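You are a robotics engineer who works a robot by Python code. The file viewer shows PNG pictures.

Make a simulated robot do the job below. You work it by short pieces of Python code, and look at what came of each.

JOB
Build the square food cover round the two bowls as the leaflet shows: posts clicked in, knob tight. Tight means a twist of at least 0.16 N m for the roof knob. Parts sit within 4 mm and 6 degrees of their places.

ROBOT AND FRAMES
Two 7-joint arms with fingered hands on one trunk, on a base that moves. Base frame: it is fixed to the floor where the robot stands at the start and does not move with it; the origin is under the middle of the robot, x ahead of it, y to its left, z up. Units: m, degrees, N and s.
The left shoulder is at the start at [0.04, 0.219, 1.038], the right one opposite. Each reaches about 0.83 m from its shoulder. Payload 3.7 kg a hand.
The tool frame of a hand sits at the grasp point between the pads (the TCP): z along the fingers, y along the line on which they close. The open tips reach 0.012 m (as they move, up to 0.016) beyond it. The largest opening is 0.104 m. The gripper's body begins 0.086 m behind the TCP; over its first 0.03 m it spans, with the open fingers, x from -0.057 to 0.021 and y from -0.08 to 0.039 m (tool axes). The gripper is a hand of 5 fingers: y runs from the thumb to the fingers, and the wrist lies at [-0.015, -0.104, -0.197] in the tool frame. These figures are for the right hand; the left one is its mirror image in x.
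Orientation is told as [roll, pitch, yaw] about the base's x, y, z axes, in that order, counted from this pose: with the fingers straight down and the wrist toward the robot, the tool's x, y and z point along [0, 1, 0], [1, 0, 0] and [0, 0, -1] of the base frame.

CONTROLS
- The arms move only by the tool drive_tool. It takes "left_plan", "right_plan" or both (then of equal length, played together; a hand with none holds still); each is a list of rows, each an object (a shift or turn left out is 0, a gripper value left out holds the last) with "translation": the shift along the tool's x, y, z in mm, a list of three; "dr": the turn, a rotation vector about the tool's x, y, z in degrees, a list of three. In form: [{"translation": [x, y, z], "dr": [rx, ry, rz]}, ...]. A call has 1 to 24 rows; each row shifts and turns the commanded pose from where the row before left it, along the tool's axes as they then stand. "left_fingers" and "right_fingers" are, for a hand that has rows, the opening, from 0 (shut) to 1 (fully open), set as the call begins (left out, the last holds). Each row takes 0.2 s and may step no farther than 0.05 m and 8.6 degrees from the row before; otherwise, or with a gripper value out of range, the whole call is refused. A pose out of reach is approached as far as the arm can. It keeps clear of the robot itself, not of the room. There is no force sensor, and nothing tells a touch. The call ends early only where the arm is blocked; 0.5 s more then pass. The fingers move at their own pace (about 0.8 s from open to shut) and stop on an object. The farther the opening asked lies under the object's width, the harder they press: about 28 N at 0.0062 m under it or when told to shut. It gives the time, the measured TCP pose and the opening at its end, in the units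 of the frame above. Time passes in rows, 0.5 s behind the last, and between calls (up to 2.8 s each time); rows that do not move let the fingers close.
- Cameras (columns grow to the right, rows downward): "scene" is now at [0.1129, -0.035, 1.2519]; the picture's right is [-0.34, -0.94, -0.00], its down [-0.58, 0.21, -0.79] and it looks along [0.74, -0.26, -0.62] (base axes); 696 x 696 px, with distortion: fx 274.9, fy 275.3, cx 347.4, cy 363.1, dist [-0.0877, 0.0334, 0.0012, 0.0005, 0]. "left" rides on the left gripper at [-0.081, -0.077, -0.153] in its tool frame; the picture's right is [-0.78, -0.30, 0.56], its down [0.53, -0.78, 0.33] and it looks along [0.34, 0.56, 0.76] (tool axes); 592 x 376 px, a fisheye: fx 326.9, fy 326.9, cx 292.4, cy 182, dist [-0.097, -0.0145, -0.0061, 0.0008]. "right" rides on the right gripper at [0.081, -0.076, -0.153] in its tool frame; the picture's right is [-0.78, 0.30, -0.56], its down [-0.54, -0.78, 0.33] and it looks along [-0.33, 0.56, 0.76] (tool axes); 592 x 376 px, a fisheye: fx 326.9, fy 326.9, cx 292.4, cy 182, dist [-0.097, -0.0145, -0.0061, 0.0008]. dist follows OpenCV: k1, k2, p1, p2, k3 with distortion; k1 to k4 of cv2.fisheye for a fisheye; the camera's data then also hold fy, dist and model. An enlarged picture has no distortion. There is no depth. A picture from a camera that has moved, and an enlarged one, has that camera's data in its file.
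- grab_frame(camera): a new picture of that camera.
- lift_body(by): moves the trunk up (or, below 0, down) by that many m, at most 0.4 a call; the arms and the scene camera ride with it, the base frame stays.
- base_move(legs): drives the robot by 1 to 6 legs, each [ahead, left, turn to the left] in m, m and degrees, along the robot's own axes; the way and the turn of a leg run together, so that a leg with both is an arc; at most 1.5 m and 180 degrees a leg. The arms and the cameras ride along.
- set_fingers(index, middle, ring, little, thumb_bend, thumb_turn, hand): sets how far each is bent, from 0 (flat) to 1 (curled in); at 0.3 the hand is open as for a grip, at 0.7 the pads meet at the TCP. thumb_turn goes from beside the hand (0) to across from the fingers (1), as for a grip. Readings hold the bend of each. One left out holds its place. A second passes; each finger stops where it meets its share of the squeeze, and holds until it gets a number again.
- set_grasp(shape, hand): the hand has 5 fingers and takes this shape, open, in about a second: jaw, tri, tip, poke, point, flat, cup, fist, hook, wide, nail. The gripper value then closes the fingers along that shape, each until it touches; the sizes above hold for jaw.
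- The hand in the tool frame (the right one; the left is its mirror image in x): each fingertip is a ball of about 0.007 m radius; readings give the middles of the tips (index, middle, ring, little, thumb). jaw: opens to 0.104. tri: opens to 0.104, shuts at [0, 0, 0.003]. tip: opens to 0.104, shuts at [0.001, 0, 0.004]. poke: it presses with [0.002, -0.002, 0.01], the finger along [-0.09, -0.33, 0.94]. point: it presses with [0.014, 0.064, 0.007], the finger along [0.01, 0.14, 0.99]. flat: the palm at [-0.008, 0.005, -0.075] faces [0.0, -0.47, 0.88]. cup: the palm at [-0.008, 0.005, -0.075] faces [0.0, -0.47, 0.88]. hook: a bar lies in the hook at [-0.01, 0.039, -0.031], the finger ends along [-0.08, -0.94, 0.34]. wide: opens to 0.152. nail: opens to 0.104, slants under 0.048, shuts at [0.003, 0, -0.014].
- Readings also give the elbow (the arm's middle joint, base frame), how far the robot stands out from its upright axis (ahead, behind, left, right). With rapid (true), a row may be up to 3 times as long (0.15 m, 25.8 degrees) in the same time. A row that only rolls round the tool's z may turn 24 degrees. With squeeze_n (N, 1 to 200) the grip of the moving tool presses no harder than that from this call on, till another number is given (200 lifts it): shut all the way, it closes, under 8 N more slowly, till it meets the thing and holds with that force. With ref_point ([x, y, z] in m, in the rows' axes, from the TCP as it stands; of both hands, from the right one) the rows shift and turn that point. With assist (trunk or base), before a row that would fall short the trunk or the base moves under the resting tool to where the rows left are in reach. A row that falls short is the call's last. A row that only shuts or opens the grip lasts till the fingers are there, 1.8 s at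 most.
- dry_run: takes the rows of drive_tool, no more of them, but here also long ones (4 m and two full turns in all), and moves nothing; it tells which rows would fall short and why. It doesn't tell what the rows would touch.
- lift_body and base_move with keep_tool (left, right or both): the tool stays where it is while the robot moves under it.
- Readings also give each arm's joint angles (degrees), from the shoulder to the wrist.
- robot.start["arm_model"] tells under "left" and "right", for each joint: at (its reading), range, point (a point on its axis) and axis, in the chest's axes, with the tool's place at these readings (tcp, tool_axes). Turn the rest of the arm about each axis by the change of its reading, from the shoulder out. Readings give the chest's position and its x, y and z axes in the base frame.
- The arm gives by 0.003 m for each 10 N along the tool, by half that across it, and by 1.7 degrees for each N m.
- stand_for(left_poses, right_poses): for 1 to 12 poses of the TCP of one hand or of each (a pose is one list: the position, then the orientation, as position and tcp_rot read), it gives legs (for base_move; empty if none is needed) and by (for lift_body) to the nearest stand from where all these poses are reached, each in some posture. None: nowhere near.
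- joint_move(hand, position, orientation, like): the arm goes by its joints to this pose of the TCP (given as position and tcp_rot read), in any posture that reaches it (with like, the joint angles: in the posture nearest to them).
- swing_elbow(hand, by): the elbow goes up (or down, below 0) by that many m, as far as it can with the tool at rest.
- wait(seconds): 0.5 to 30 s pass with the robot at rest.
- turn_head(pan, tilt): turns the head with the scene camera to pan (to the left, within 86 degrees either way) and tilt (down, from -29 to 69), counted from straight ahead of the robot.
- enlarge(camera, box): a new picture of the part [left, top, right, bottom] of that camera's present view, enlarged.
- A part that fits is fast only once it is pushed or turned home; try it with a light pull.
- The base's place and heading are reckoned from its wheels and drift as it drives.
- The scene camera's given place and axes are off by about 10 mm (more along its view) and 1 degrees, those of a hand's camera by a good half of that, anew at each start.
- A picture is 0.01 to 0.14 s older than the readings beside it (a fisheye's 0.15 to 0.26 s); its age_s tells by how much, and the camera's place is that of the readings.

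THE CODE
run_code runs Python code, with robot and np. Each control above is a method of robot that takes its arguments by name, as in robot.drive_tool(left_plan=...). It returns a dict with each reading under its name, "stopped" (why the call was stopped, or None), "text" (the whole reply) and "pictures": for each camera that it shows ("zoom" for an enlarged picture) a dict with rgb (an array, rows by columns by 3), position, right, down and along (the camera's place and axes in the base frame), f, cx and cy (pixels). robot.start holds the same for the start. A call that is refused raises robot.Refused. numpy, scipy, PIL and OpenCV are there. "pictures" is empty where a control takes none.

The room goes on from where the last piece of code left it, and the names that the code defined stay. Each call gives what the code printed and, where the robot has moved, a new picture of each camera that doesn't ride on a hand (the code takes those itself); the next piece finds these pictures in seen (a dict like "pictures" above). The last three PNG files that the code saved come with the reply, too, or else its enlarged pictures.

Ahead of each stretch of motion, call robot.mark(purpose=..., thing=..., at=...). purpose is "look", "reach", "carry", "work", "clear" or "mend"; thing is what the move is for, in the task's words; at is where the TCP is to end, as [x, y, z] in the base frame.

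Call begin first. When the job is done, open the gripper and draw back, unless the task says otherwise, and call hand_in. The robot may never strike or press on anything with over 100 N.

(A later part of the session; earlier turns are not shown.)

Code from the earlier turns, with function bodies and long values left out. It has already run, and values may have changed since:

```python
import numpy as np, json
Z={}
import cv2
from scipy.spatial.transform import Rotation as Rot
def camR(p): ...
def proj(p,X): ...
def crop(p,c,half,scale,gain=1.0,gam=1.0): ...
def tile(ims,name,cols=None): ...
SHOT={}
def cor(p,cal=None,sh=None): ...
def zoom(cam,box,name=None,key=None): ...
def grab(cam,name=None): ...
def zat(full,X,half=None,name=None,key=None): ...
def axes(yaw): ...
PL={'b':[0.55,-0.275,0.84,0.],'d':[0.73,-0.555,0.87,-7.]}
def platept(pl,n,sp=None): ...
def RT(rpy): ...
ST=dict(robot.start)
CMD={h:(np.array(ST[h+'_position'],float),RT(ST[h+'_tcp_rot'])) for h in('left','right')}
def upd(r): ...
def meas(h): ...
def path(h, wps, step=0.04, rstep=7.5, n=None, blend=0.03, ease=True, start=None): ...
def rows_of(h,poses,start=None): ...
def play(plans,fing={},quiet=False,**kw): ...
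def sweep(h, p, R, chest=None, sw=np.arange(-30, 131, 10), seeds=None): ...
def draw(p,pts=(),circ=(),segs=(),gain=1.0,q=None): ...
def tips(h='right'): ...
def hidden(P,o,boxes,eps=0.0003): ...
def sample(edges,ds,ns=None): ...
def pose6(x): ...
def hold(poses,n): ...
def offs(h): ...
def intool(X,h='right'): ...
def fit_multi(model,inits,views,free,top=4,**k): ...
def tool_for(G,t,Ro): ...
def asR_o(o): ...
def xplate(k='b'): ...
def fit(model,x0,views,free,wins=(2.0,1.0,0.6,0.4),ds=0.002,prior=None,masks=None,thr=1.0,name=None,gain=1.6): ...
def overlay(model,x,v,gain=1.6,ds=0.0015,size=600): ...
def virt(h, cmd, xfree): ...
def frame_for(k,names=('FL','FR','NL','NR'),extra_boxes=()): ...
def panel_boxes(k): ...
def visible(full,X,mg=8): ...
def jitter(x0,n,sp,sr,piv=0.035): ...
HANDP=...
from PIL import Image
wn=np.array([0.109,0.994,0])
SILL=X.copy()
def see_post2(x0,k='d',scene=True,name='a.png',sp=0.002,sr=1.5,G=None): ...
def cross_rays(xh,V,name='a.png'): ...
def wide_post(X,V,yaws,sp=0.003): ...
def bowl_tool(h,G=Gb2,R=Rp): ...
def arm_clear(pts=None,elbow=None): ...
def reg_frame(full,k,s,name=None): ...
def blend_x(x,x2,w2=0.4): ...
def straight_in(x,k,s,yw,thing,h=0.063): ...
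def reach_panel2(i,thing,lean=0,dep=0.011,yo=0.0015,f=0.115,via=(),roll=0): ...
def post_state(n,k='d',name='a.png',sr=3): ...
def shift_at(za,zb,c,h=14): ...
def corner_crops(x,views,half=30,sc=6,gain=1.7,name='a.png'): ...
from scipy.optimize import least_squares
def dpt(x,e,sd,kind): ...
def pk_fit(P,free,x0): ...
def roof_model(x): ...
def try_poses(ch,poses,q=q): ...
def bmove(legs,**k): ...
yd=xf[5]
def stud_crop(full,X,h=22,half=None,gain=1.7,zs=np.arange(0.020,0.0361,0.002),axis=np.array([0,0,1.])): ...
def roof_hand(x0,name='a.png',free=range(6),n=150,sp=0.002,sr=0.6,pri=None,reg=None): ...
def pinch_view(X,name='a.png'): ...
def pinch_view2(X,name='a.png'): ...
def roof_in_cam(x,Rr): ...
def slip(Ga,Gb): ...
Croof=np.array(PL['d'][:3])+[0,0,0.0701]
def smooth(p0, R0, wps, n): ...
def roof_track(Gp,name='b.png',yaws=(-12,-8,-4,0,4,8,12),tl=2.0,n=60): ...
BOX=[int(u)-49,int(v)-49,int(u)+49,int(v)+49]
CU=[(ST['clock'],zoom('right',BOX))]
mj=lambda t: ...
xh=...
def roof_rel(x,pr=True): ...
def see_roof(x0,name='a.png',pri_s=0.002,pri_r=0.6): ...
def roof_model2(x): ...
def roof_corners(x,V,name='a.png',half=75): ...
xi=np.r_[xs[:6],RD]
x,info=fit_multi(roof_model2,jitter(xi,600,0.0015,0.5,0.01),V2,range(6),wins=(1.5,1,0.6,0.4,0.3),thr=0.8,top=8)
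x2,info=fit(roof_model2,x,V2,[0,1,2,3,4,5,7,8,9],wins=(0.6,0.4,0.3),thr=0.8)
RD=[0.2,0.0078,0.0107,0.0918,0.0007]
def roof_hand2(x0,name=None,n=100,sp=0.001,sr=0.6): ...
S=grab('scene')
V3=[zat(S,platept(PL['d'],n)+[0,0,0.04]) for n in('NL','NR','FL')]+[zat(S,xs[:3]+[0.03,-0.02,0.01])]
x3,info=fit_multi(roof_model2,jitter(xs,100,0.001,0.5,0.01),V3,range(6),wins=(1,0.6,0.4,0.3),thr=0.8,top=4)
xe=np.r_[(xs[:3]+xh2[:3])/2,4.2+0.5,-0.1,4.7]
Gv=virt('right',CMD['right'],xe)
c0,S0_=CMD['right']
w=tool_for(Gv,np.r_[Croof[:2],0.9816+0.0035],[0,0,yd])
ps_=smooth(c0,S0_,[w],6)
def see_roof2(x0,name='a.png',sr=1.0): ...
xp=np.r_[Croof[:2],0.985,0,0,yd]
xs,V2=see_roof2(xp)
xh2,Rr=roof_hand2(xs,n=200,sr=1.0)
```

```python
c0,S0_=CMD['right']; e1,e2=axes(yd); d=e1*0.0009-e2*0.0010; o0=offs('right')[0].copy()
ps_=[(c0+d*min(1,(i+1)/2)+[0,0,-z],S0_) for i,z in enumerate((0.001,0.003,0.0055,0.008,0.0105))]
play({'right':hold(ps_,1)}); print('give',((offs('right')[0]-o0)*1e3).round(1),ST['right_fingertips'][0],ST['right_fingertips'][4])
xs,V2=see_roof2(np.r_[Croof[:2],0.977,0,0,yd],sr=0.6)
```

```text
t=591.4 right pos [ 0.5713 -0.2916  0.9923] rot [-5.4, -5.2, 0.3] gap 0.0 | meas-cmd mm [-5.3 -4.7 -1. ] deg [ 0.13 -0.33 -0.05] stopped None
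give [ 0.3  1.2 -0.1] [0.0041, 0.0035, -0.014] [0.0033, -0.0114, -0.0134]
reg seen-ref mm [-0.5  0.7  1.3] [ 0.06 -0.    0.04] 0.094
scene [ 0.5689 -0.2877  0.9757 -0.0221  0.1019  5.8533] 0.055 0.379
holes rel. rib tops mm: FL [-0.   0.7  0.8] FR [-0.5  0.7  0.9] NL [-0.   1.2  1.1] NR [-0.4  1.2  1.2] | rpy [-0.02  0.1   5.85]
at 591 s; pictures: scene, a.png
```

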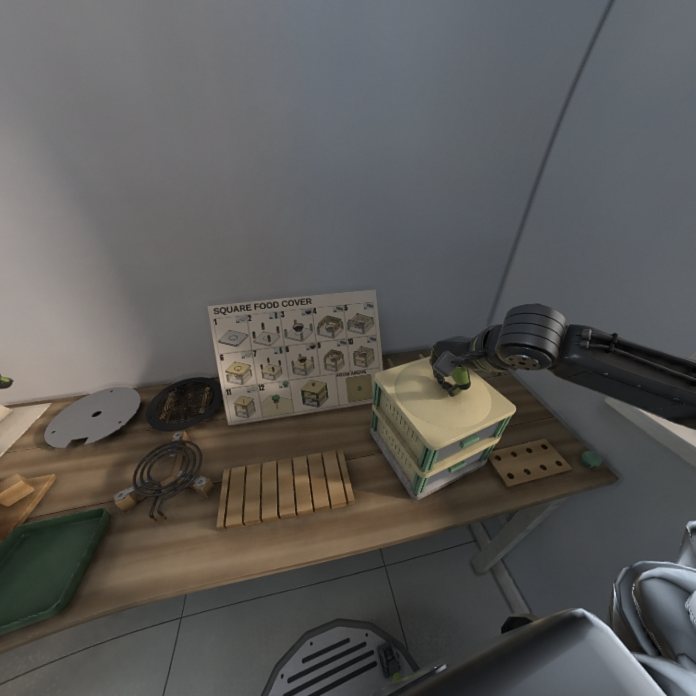

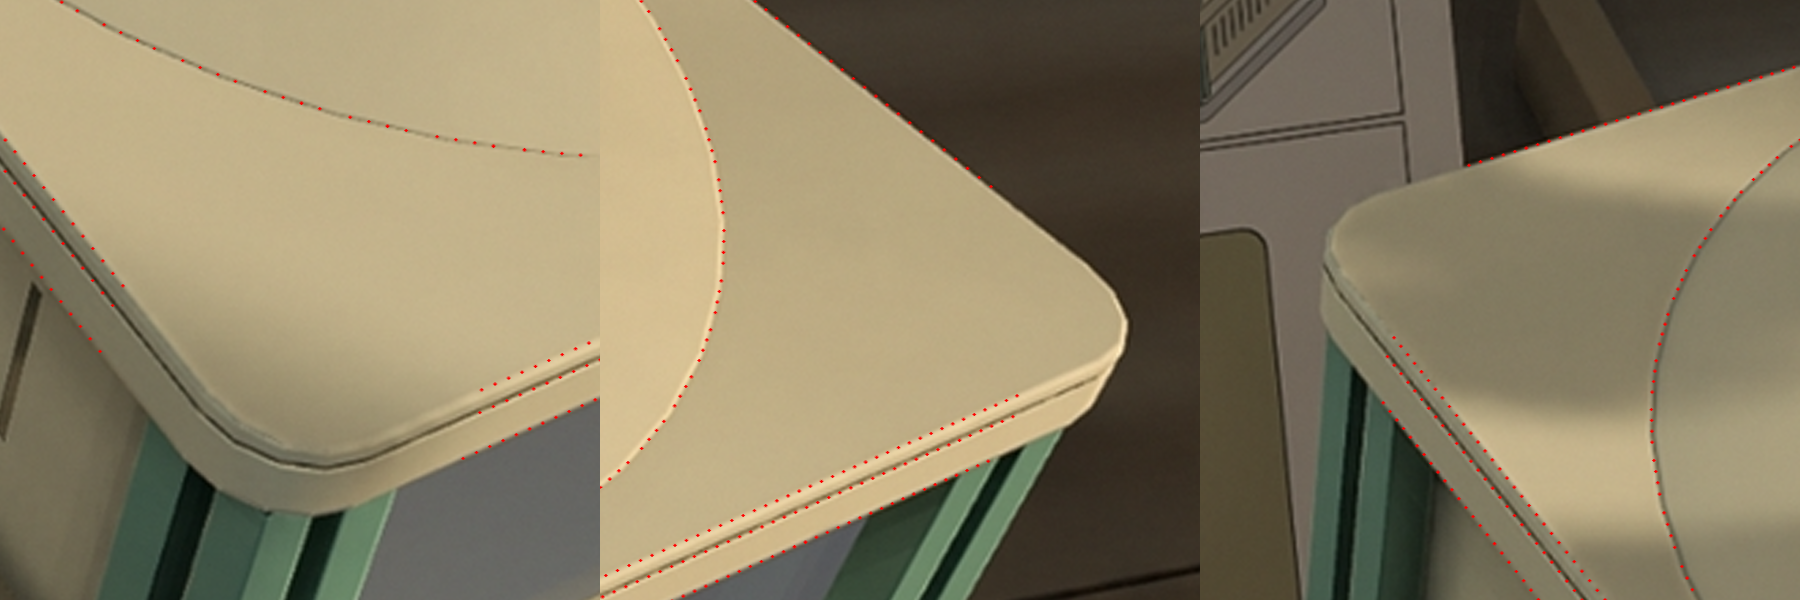

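```python
c0,S0_=CMD['right']; robot.mark(purpose='clear',thing='roof',at=[float(v) for v in c0+[0,0,0.04]])
play({'right':[(c0,S0_)]*2},{'right':0.16},squeeze_n=5); print(ST['right_fingertips'][0],ST['right_fingertips'][4])
xs,V2=see_roof2(xs,sr=0.3,name=None); XROOF=xs.copy()
for k in ('knob_hi','knob_s2','knob_h1','knob_h2','knob_h3'): print(k,Z[k]['cam'],Z[k]['position'],Z[k]['f'])
K0=np.array([0.40,-0.616,0.812]); ims=[]
for k in ('knob_hi','knob_s2','knob_h1','knob_h2','knob_h3'):
    v=Z[k]; c=proj(cor(v),K0); d=np.linalg.norm(K0-cor(v)['position']); h=v['f']*0.03/d; ims.append(crop(v,c,h,280/h,1.8))
tile(ims,'a.png',3)
```

```text
t=592.9 right pos [ 0.5711 -0.2916  0.9921] rot [-5.4, -5.1, 0.3] gap 0.0181 | meas-cmd mm [-5.5 -4.7 -1.2] deg [ 0.13 -0.23 -0.05] stopped None
[0.0027, 0.0153, -0.0125] [0.0039, -0.018, -0.0141]
reg seen-ref mm [-0.5  0.6  1.3] [ 0.05 -0.01  0.04] 0.094
scene [ 0.569  -0.2877  0.9757 -0.0245  0.1025  5.8523] 0.058 0.377
holes rel. rib tops mm: FL [0.  0.7 0.9] FR [-0.4  0.7  0.9] NL [0.  1.1 1.2] NR [-0.4  1.1  1.2] | rpy [-0.02  0.1   5.85]
knob_hi scene [0.1674 0.0072 1.4339] 1498.5
knob_s2 scene [0.266  0.0075 1.3494] 1506.1
knob_h1 right [ 0.3421 -0.4551  1.0471] 1489.1
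knob_h2 right [ 0.3434 -0.4572  1.0099] 1490.8
knob_h3 right [ 0.3873 -0.4603  1.0461] 1407.1
at 593 s; pictures: scene, a.png
```

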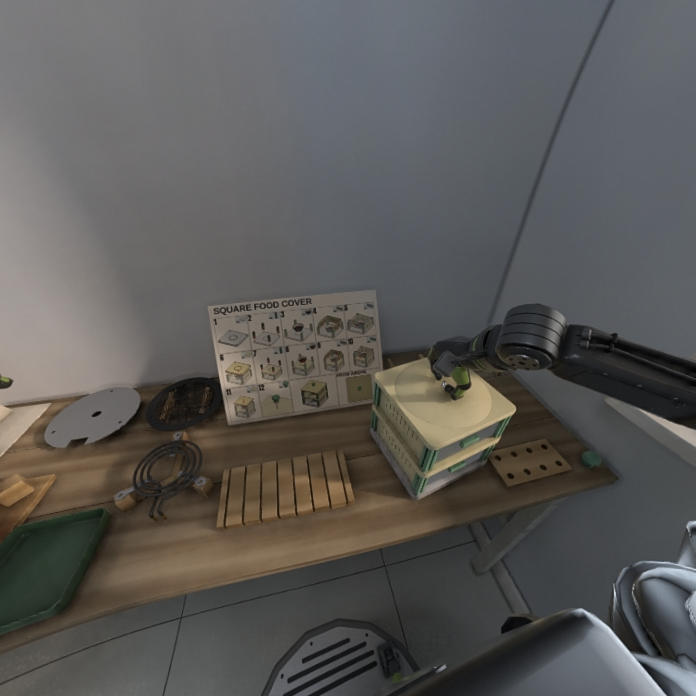

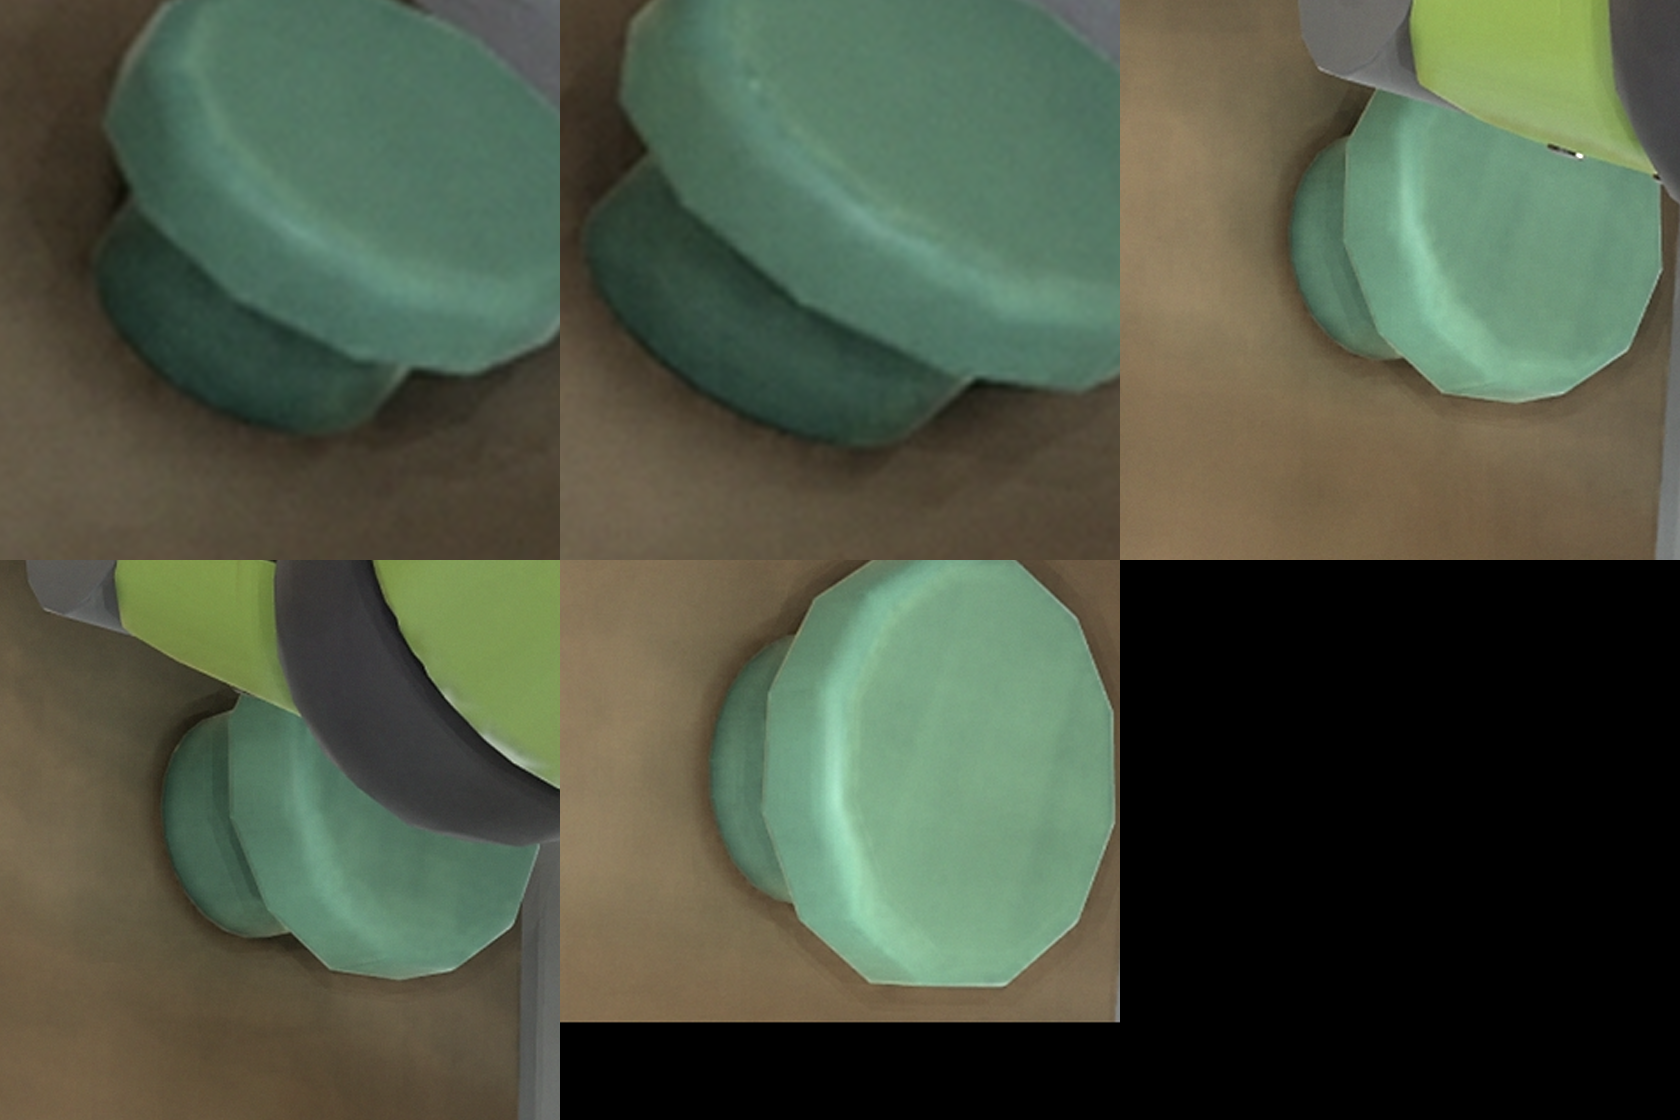

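```python
from scipy.spatial import ConvexHull
from scipy import ndimage as ndi
def teal_field(v):
    im=cv2.GaussianBlur(v['rgb'].astype(np.float32),(0,0),0.8); r,g,b=im[...,0],im[...,1],im[...,2]
    return np.minimum((g-r)/(g+r+8),(b-0.55*g)/(g+8))
def teal_sd(v,thr=0.035):
    f=cv2.resize(teal_field(v),None,fx=2,fy=2,interpolation=cv2.INTER_LINEAR); m=f>thr; m=ndi.binary_fill_holes(ndi.binary_opening(m,iterations=2))
    return ((ndi.distance_transform_edt(~m)-ndi.distance_transform_edt(m))/2).astype(np.float32)
def knob_parts(x):
    # origin: middle of the foot; 6 cap radius (corners), 7 cap underside, 8 rim top, 9 height, 10 top radius, 11 stem radius
    Ro,t=pose6(x); a=np.radians(np.arange(12)*30+15); b=np.linspace(0,2*np.pi,36,endpoint=False); ring=lambda an,r,z:np.c_[r*np.cos(an),r*np.sin(an),np.full(len(an),z)]
    cap=np.vstack([ring(a,x[6],x[7]),ring(a,x[6],x[8]),ring(a,x[10],x[9])]); stem=np.vstack([ring(b,x[11]-0.0006,0),ring(b,x[11],0.0006),ring(b,x[11],x[7])])
    return cap@Ro.T+t,stem@Ro.T+t
def knob_outline(x,q,n=120):
    out=[]; H=[]
    for P in knob_parts(x):
        uv=proj(q,P); h=ConvexHull(uv); H.append((uv,h))
    c=proj(q,x[:3]+pose6(x)[0]@[0,0,x[7]*0.9]); th=np.linspace(0,2*np.pi,n,endpoint=False); D=np.c_[np.cos(th),np.sin(th)]; rr=np.zeros(n)
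    for uv,h in H:
        A,b=h.equations[:,:2],h.equations[:,2]; den=D@A.T; num=-(A@c+b); r=np.where(den>1e-9,num/np.where(den>1e-9,den,1),np.inf).min(1); rr=np.maximum(rr,r)
    return c+D*rr[:,None]
def knob_fit(x0,views,free,offs_=False,prior=None,cs=(2.0,0.8,0.3),name=None,sds=None):
    sds=sds or [teal_sd(v) for v in views]; qs=[cor(v) for v in views]; x=np.array(x0,float); free=list(free); no=len(views) if offs_ else 0; o=np.zeros(2*no)
    sc=[np.linalg.norm(proj(q,x[:3]+camR(q)[:,0]*1e-3)-proj(q,x[:3])) for q in qs]
    def raw(y):
        z=x.copy(); z[free]=y[:len(free)]; R_=[]
        for i,(q,sd) in enumerate(zip(qs,sds)):
            uv=knob_outline(z,q)
            if no: uv=uv+y[len(free)+2*i:len(free)+2*i+2]*sc[i]
            ins=(uv>1).all(1)&(uv<sd.shape[0]/2-2).all(1); R_.append(ndi.map_coordinates(sd,[uv[:,1]*2+0.5,uv[:,0]*2+0.5],order=1,mode='nearest')/sc[i]*ins)
        return z,np.concatenate(R_)
    y=np.r_[x[free],o]; xsn=np.r_[np.array([1e-3]*3+[1]*3+[1e-3]*6)[free],np.ones(2*no)]
    for c in cs:
        def f(u):
            y=u*xsn; z,r=raw(y); r=np.sign(r)*c*np.sqrt(np.log1p((r/c)**2)); return np.r_[r,y[len(free):]*0.15,prior(z) if prior else []]
        so=least_squares(f,y/xsn,diff_step=None,jac='2-point',x_scale=1.0,max_nfev=40) if False else least_squares(lambda d:f(y/xsn+d-10),np.full(len(y),10.0),diff_step=0.005,max_nfev=40); y=(y/xsn+so.x-10)*xsn
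    z,r=raw(y)
    if name:
        ims=[]
        for i,(v,q) in enumerate(zip(views,qs)):
            uv=knob_outline(z,q)+(y[len(free)+2*i:len(free)+2*i+2]*sc[i] if no else 0); c=(uv.max(0)+uv.min(0))/2; h=sc[i]*30; im=np.ascontiguousarray(crop(v,c,h,300/h,1.5))
            for u in (uv-c+h)*300/h: cv2.circle(im,(int(u[0]*16),int(u[1]*16)),20,(255,0,0),-1,cv2.LINE_AA,4)
            ims.append(im)
        tile(ims,name,min(3,len(ims)))
    return z,dict(med=round(float(np.median(np.abs(r))),3),inl=round(float((np.abs(r)<0.35).mean()),2),off=y[len(free):].round(1))
KV=[Z[k] for k in ('knob_hi','knob_s2','knob_h1','knob_h2','knob_h3')]
xk=np.array([0.40,-0.616,0.7995,0,0,0,0.0175,0.018,0.024,0.027,0.0145,0.011])
xk,info=knob_fit(xk,KV,[0,1,5,6,7,8,9,10,11],offs_=True,cs=(4,2,0.8,0.3),name='a.png'); print(xk,info)
```

```text
[ 0.4096 -0.6222  0.7995  0.      0.      2.3623  0.0171  0.0181  0.0273 -0.0087 -0.      0.0109] {'med': 0.237, 'inl': 0.75, 'off': array([ 5.4,  6.3,  5.7,  6.3, -1.2,  3.7, -1.1,  5.5, -2.5,  3.9])}
at 593 s; pictures: a.png
```

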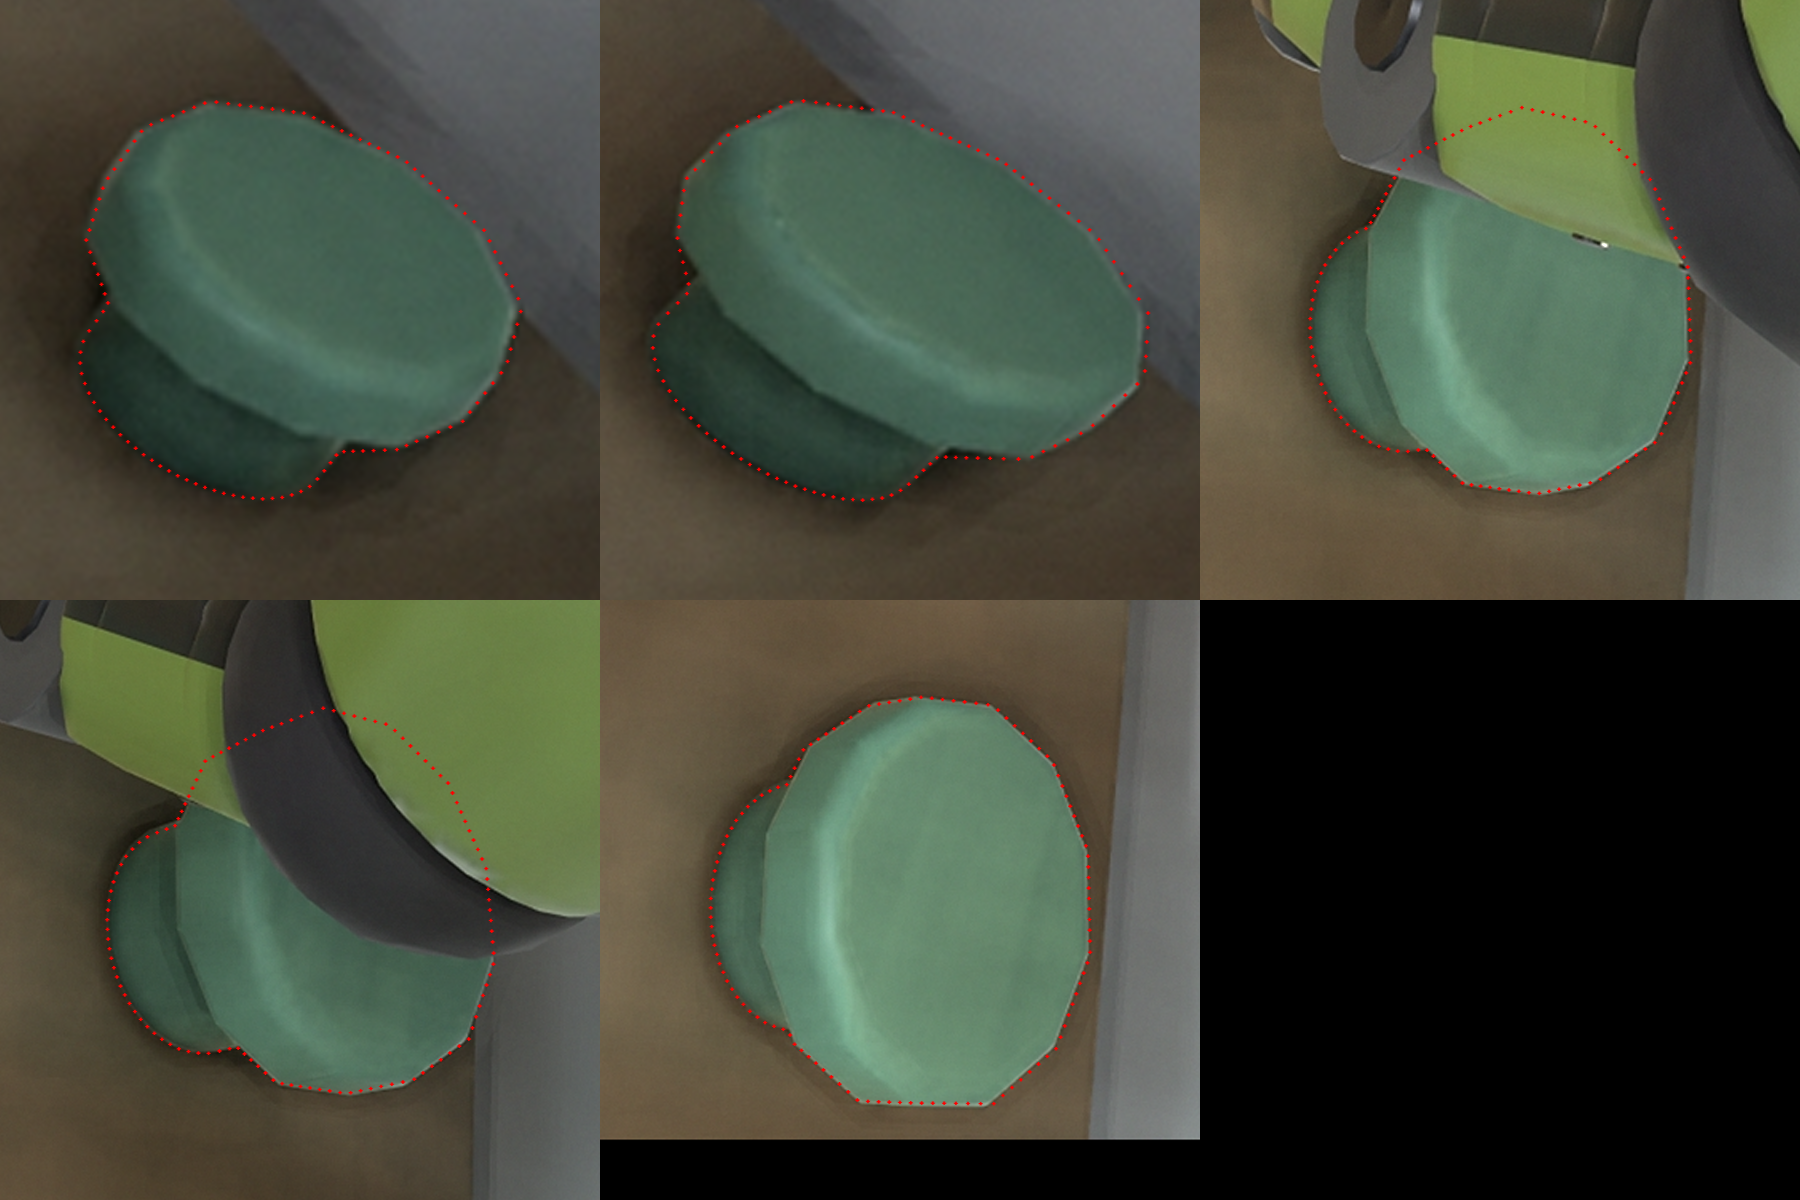

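```python
sds=[teal_sd(v,0.06 if v['cam']=='scene' else 0.035) for v in KV]
pri=lambda z:[(z[10]-z[6]+0.002)/0.0002,(z[9]-z[8]-0.002)/0.0002]
xk=np.array([0.401,-0.616,0.7995,0,0,2.4,0.0171,0.018,0.026,0.028,0.0151,0.011])
xk1,info=knob_fit(xk,KV[:2],[0,1,5,6,7,8,9,10,11],prior=pri,sds=sds[:2]); print(xk1,info)
xk2,info=knob_fit(xk1,KV[2:],[5,6,7,8,9,10,11],offs_=True,prior=pri,sds=sds[2:],name='a.png'); print(xk2,info)
S=grab('scene'); SHOT.pop(S['shot'],None); vk=zat(S,xk1[:3]+[0,0,0.015]); vw=zat(S,[0.42,-0.62,0.89],90)
xk3,info=knob_fit(np.r_[xk1[:5],xk2[5:]],[vk],[0,1],sds=[teal_sd(vk,0.06)]); print(xk3,info,'to wall',(xk3[:2]-[0.3531,-0.6555])@wn[:2])
print(SILL,wn); W0=np.array([0.3531,-0.6555,0.7995]); wt=np.array([wn[1],-wn[0],0]); wn3=np.r_[wn[:2],0]; SL=np.array(SILL if np.ndim(SILL)==1 else SILL[0])
Image.fromarray(draw(vw,[SL],[],[[W0,W0+wt*0.3],[SL,SL-wt*0.2]],gain=1.4)).save('b.png'); print((SL-W0)@wn3,(SL-xk3[:3])@wt)
```

```text
[ 0.4027 -0.6211  0.7995  0.      0.      2.5616  0.0168  0.0175  0.0267  0.0287  0.0148  0.0109] {'med': 0.289, 'inl': 0.59, 'off': array([], dtype=float64)}
[ 0.4027 -0.6211  0.7995  0.      0.      1.6679  0.0166  0.0179  0.0265  0.0285  0.0146  0.0107] {'med': 0.117, 'inl': 0.79, 'off': array([ 0.2, -3.5, -0.1, -1.6, -0.9, -4.4])}
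[ 0.4029 -0.621   0.7995  0.      0.      1.6679  0.0166  0.0179  0.0265  0.0285  0.0146  0.0107] {'med': 0.32, 'inl': 0.63, 'off': array([], dtype=float64)} to wall 0.039685009342086165
[ 0.458  -0.6331  0.9773] [0.109 0.994 0.   ]
0.03369842058812076 0.05599599531474156
at 593 s; pictures: a.png, b.png
```

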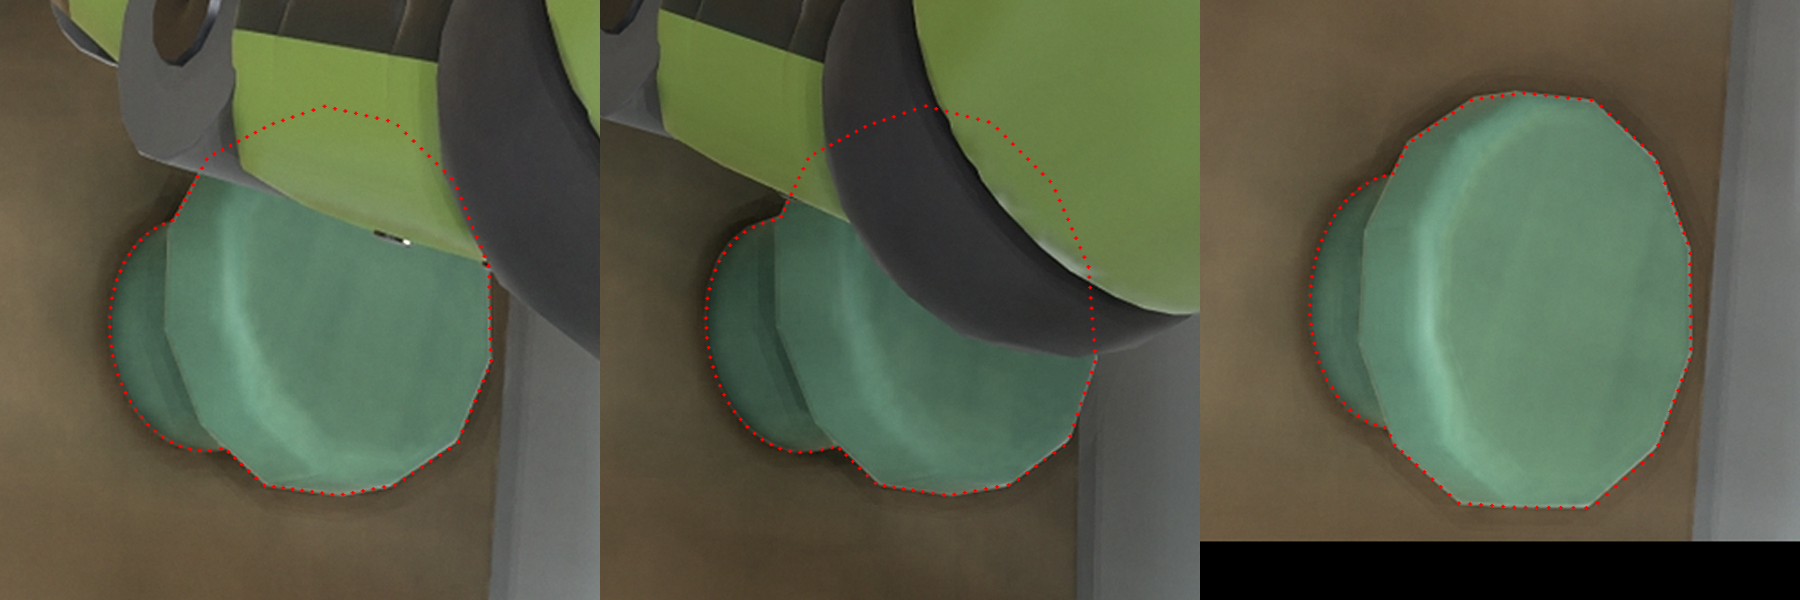

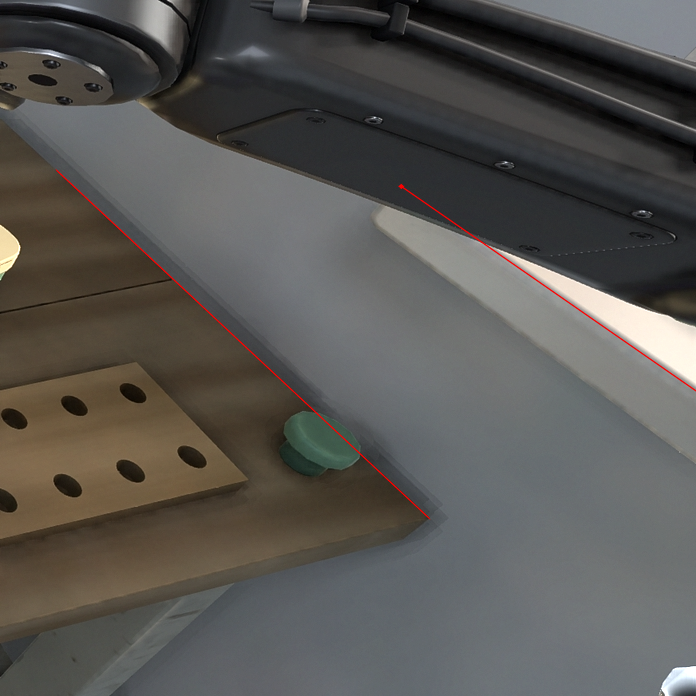

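```python
KD=list(xk2[6:]); XK=np.r_[0.4028,-0.621,0.7995,0,0,1.7,KD]; HK=0.0222
print(type(HANDP),np.shape(HANDP)); print(np.round(np.array(HANDP),3) if len(HANDP)<40 else (np.min(HANDP,0),np.max(HANDP,0)))
def kR(yaw,tilt): return asR_o([0,0,yaw])@RT([-tilt,0,0])
PC=np.array([0.0005,0.0,0.0035])
def kpose(X,yaw,tilt): R=kR(yaw,tilt); return np.array(X)-R@PC,R
HP_=np.array([[x,y,z] for x in(-0.058,0.024) for y,z in((-0.068,-0.05),(0.045,-0.045),(0.045,-0.09),(-0.08,-0.086),(0.039,-0.116),(-0.08,-0.129),(0.02,-0.14))]+[[-0.05,0.0,-0.045],[-0.03,0.0,-0.035],[-0.06,-0.104,-0.197],[-0.06,-0.07,-0.16],[-0.06,-0.137,-0.24]])
def wall_clear(p,R):
    P=p+HP_@R.T; d=(P-W0)@wn3; dz=np.maximum(np.maximum(0.951-P[:,2],P[:,2]-0.98),0); ds=np.hypot(np.maximum(d-0.034,0),dz); return round(d.min(),3),round(ds.min(),3),round(P[:,2].min()-0.7995,3)
for tl in (20,25,30,35): print(tl,[wall_clear(*kpose(XK[:3]+[0,0,HK+h],1.7,tl)) for h in (0,0.03,0.06)])
Ctop=np.r_[XROOF[:2],0.9747+0.0223+HK+0.005]
for ch in ([0.155,0.041,1.1335],[0.155,0.041,1.22],[0.07,0.041,1.1335],[0.07,0.041,1.22]):
    print(ch)
    for tl in (0,15,28):
        o=[]
        for yw in (150,120,90,45,0,-30,-60,-90):
            p,R=kpose(Ctop,yw,tl); d,out=sweep('right',p,R,chest=ch,sw=np.arange(45,121,15)); b=max(out['B'],key=lambda r:r[2]); o.append(f'{yw}:{b[2]:.0f}@{b[0]}j{b[3]}')
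        print(' tilt',tl,' '.join(o))
p,R=kpose(XK[:3]+[0,0,HK],1.7,28); d,out=sweep('right',p,R,sw=np.arange(15,121,15)); print(d,[(int(s),round(m),j,e.round(2).tolist()) for s,qq,m,j,e in out['B']])
```

```text
<class 'numpy.ndarray'> (14, 3)
[[-0.058  0.07   0.011]
 [-0.058 -0.068  0.011]
 [-0.058  0.055 -0.06 ]
 [-0.058  0.039 -0.116]
 [-0.058 -0.08  -0.116]
 [-0.058 -0.07  -0.05 ]
 [ 0.024  0.07   0.011]
 [ 0.024 -0.068  0.011]
 [ 0.024  0.055 -0.06 ]
 [ 0.024  0.039 -0.116]
 [ 0.024 -0.08  -0.116]
 [ 0.024 -0.07  -0.05 ]
 [ 0.1   -0.08  -0.16 ]
 [ 0.07  -0.06  -0.135]]
20 [(np.float64(-0.006), np.float64(0.0), np.float64(0.06)), (np.float64(-0.006), np.float64(0.0), np.float64(0.09)), (np.float64(-0.006), np.float64(0.0), np.float64(0.12))]
25 [(np.float64(0.0), np.float64(0.0), np.float64(0.056)), (np.float64(0.0), np.float64(0.0), np.float64(0.086)), (np.float64(0.0), np.float64(0.0), np.float64(0.116))]
30 [(np.float64(0.007), np.float64(0.01), np.float64(0.052)), (np.float64(0.007), np.float64(0.0), np.float64(0.082)), (np.float64(0.007), np.float64(0.0), np.float64(0.112))]
35 [(np.float64(0.013), np.float64(0.022), np.float64(0.048)), (np.float64(0.013), np.float64(0.0), np.float64(0.078)), (np.float64(0.013), np.float64(0.0), np.float64(0.108))]
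[0.155, 0.041, 1.1335]
 tilt 0 150:9@120j3 120:19@105j6 90:30@90j6 45:33@75j4 0:18@60j4 -30:15@90j4 -60:14@105j6 -90:12@120j3
 tilt 15 150:11@105j6 120:24@90j6 90:34@75j6 45:21@90j4 0:14@90j4 -30:19@105j4 -60:12@120j3 -90:5@120j6
 tilt 28 150:14@105j5 120:25@75j6 90:31@90j4 45:12@90j4 0:11@105j4 -30:12@120j3 -60:6@120j6 -90:-3@120j6
[0.155, 0.041, 1.22]
 tilt 0 150:12@105j6 120:26@105j6 90:37@90j6 45:30@60j4 0:15@45j4 -30:12@90j4 -60:17@105j4 -90:11@120j3
 tilt 15 150:19@105j6 120:30@90j6 90:38@75j4 45:19@45j4 0:11@60j4 -30:16@105j4 -60:12@120j3 -90:12@120j6
 tilt 28 150:21@105j5 120:32@90j5 90:30@60j4 45:10@90j4 0:9@105j4 -30:11@120j3 -60:11@120j6 -90:4@120j6
[0.07, 0.041, 1.1335]
 tilt 0 150:-3@120j6 120:10@120j5 90:25@90j6 45:43@90j3 0:35@90j4 -30:26@90j6 -60:18@105j6 -90:14@120j6
 tilt 15 150:5@120j6 120:18@90j6 90:34@90j5 45:39@90j4 0:32@90j4 -30:23@105j6 -60:17@120j6 -90:4@120j6
 tilt 28 150:7@105j6 120:25@90j5 90:44@75j6 45:29@90j4 0:28@105j3 -30:17@120j3 -60:7@120j6 -90:-5@120j6
[0.07, 0.041, 1.22]
 tilt 0 150:6@120j6 120:17@105j6 90:32@90j6 45:49@90j4 0:33@90j4 -30:31@90j4 -60:22@105j6 -90:17@120j3
 tilt 15 150:13@120j6 120:25@90j6 90:41@90j5 45:36@60j4 0:29@90j4 -30:28@105j6 -60:18@120j3 -90:11@120j6
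 tilt 28 150:14@105j6 120:30@90j5 90:47@75j4 45:27@45j4 0:28@105j4 -30:17@120j3 -60:13@120j6 -90:2@120j6
0.4046800137976376 [(15, 32, 6, [0.17, -0.32, 0.86]), (30, 39, 4, [0.12, -0.34, 0.88]), (45, 37, 1, [0.08, -0.37, 0.91]), (60, 25, 1, [0.05, -0.39, 0.96]), (75, 11, 1, [0.03, -0.42, 1.01]), (90, -3, 1, [0.03, -0.44, 1.07]), (105, -21, 1, [0.04, -0.45, 1.12]), (120, -43, 1, [0.07, -0.47, 1.17])]
at 593 s; pictures: none, as the robot has not moved
```

```python
TL=40; YK=-4
pg,Rg=kpose(XK[:3]+[0,0,HK],YK,TL); ax=Rg[:,2]; c0,S0_=CMD['right']; oo=np.array([-0.004,-0.004,-0.001])
up=(c0+[0,0,0.048],RT([-8,-3,0]))
wps=[(np.array([0.46,-0.43,1.045]),kR(YK,32)),(pg-oo-ax*0.13+[0.008,0,0],Rg),(pg-oo-ax*0.028,Rg)]
ps_=path('right',wps,start=up,step=0.04,rstep=7.5,blend=0.05)
print(len(ps_),[wall_clear(p+oo,R) for p,R in ps_[-7:]],wall_clear(pg,Rg))
def cover_clear(p,R):
    P=p+np.vstack([HP_,HANDP[12:],[[0,0.035,0.012],[0,-0.04,0.012],[0.105,-0.076,-0.14],[0.08,-0.05,-0.14]]])@R.T; e1,e2=axes(yd); L=np.c_[(P-Croof)@e1,(P-Croof)@e2,P[:,2]]
    return round(float(np.linalg.norm(np.c_[np.maximum(np.abs(L[:,:2])-0.1,0),np.maximum(L[:,2]-0.997,0)],axis=1).min()),3)
print([cover_clear(p+oo,R) for p,R in ps_])
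r=robot.dry_run(right_plan=rows_of('right',[up]+ps_+[(pg-oo,Rg)])); print(r['text'])
```

```text
13 [(np.float64(0.171), np.float64(0.165), np.float64(0.223)), (np.float64(0.149), np.float64(0.132), np.float64(0.194)), (np.float64(0.127), np.float64(0.101), np.float64(0.165)), (np.float64(0.105), np.float64(0.072), np.float64(0.136)), (np.float64(0.081), np.float64(0.047), np.float64(0.108)), (np.float64(0.057), np.float64(0.027), np.float64(0.08)), (np.float64(0.045), np.float64(0.031), np.float64(0.066))] (np.float64(0.027), np.float64(0.028), np.float64(0.044))
[0.03, 0.031, 0.033, 0.036, 0.048, 0.055, 0.041, 0.042, 0.041, 0.053, 0.073, 0.096, 0.108]
every row is in reach
right fingertips at the last pose, as now bent (base frame): [[0.418, -0.611, 0.833], [0.399, -0.597, 0.867], [0.396, -0.603, 0.884], [0.394, -0.608, 0.895], [0.384, -0.608, 0.834]]
at 593 s; pictures: scene
```

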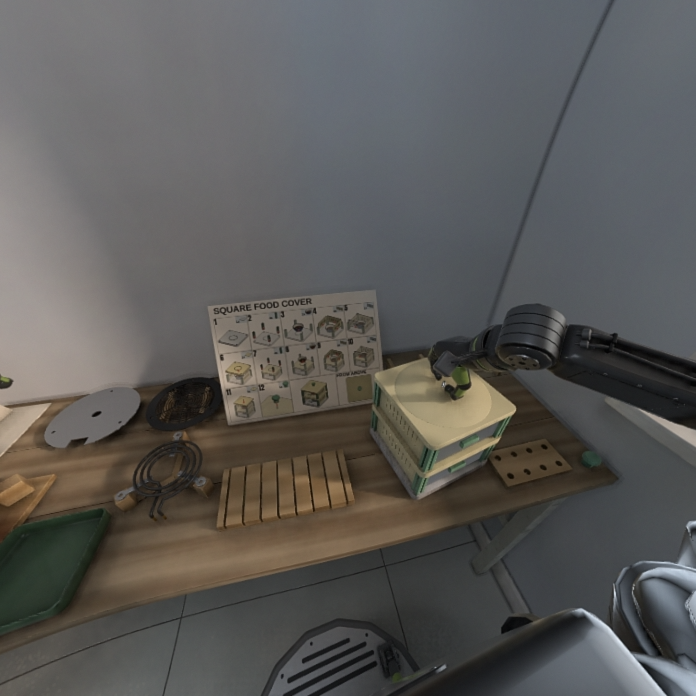

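```python
play({'right':path('right',[(c0+[0,0,0.022],S0_),up],step=0.02,blend=0.01)})
robot.mark(purpose='reach',thing='knob',at=[float(v) for v in pg])
upd(robot.set_grasp(shape='tip',hand='right'))
play({'right':hold(path('right',wps,step=0.04,rstep=7.5,blend=0.05),3)},{'right':0.46},squeeze_n=8); print(ST['right_elbow'],ST['right_joint angles'],wall_clear(*meas('right')))
def see_knob(x0,free=(0,1,2,5),name='a.png',scene=True,cs=(3,1.5,0.6,0.3),prior=None,fs=(0,1)):
    Rr=grab('right'); SHOT.pop(Rr['shot'],None); m=x0[:3]+pose6(x0)[0]@[0,0,0.015]; vr=zat(Rr,m,55)
    xr_,info=knob_fit(x0,[vr],free,cs=cs,prior=prior,name='k1.png'); ims=[np.array(Image.open('k1.png'))]
    print('hand',((xr_[:3]-x0[:3])*1e3).round(1),xr_[3:6].round(1),info['med'],info['inl'],'rim middle in tool',(intool(xr_[:3]+pose6(xr_)[0]@[0,0,HK])*1e3).round(1))
    S=grab('scene'); SHOT.pop(S['shot'],None); vs=zat(S,m); tp=tips()
    ims.append(cv2.resize(draw(vr,[],[(tp[i],.007) for i in(0,4)],gain=1.5),(600,600)))
    ims.append(crop({'rgb':draw(vs,[],[(tp[i],.007) for i in(0,4)],gain=1.5)},proj(cor(vs),m+[0,0,0.01]),130,600/260))
    tile(ims,name); return xr_,vr,vs
xr_,vr,vs=see_knob(XK); print('readings',(intool(XK[:3]+[0,0,HK])*1e3).round(1),ST['right_fingertips'][0],ST['right_fingertips'][4])
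```

```text
t=594.1 right pos [ 0.5698 -0.2923  1.0412] rot [-8.0, -2.9, 0.1] gap 0.0174 | meas-cmd mm [-6.8 -5.4 -0.1] deg [-0.   0.1  0.1] stopped None
t=599.2 right pos [ 0.4023 -0.604   0.8455] rot [-39.7, 0.2, -4.0] gap 0.0479 | meas-cmd mm [-5.9 -6.8 -1.7] deg [ 0.31  0.18 -0.  ] stopped None
[0.0568, -0.4629, 1.1602] [74.7, 119.3, -108.0, 118.7, 14.2, -37.4, 38.8] (np.float64(0.041), np.float64(0.03), np.float64(0.065))
hand [ 3.3 -1.5  0.3] [0.  0.  3.5] 0.147 0.93 rim middle in tool [ 1.   5.2 29.7]
readings [ 2.2  1.8 29.1] [-0.0002, 0.0316, 0.0039] [0.0007, -0.032, 0.0034]
at 599 s; pictures: scene, k1.png, a.png
```

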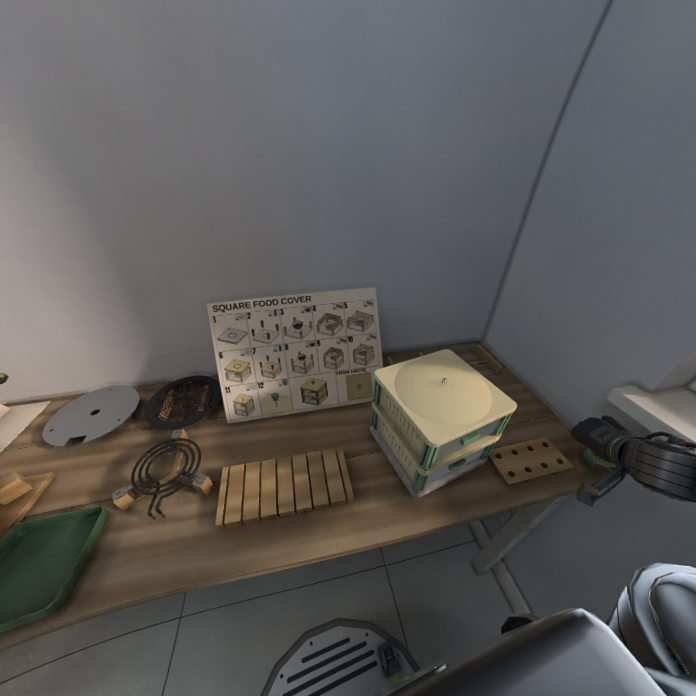

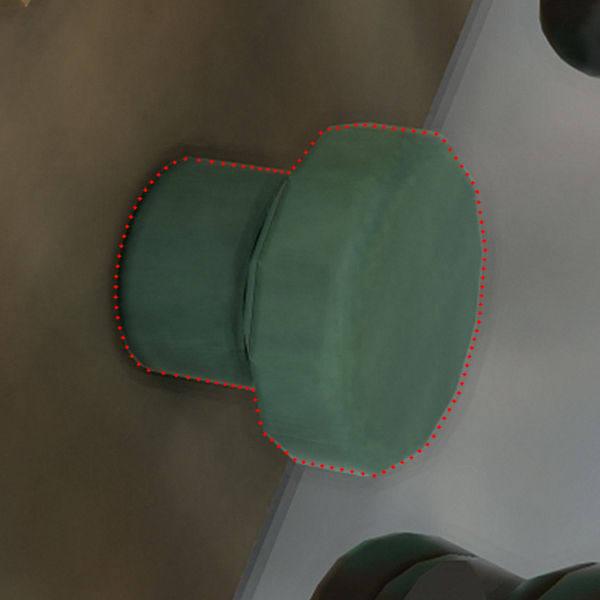

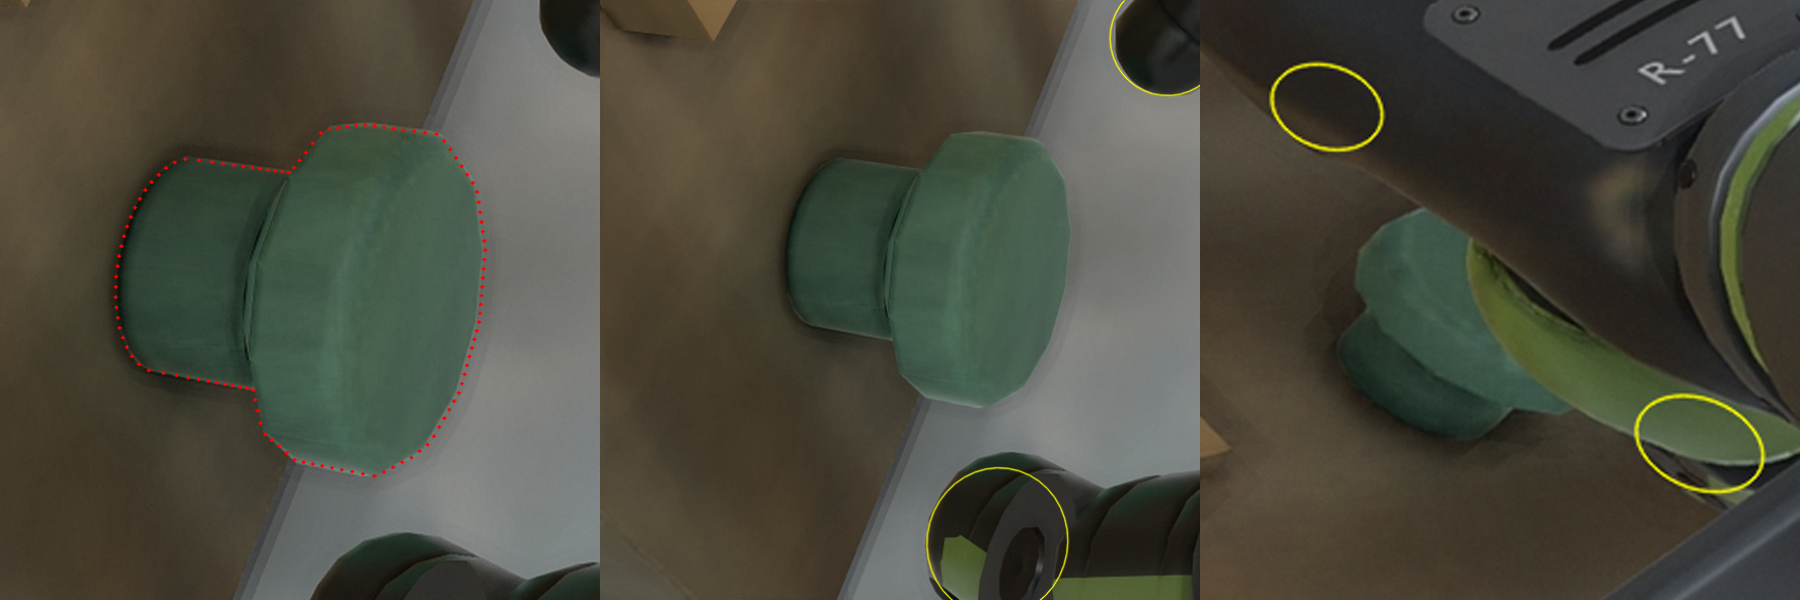

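```python
p,R=meas('right'); c0,S0_=CMD['right']; Xm=p+R@np.array([0.0014,0.0040,0.0295]); Rz=asR_o([0,0,4]); R1=Rz@R; p1=Xm-R1@np.array([0.001,0.0005,0.0035]); c1=p1-offs('right')[0]; S1=Rz@S0_
print(wall_clear(p1,R1))
play({'right':hold(path('right',[(c1,S1)],step=0.009),2)})
xr_,vr,vs=see_knob(xr_); print('readings',(intool(XK[:3]+[0,0,HK])*1e3).round(1))
```

```text
(np.float64(0.02), np.float64(0.024), np.float64(0.045))
t=600.5 right pos [ 0.404  -0.6199  0.8263] rot [-39.8, 0.0, 0.2] gap 0.0479 | meas-cmd mm [-6.4 -6.2 -0.6] deg [0.2 0.  0.2] stopped None
hand [-3.4 -1.2 -0.3] [ 0.   0.  30.4] 0.151 0.97 rim middle in tool [-0.  -1.3  6. ]
readings [ 2.1 -1.2  4.2]
at 601 s; pictures: scene, k1.png, a.png
```

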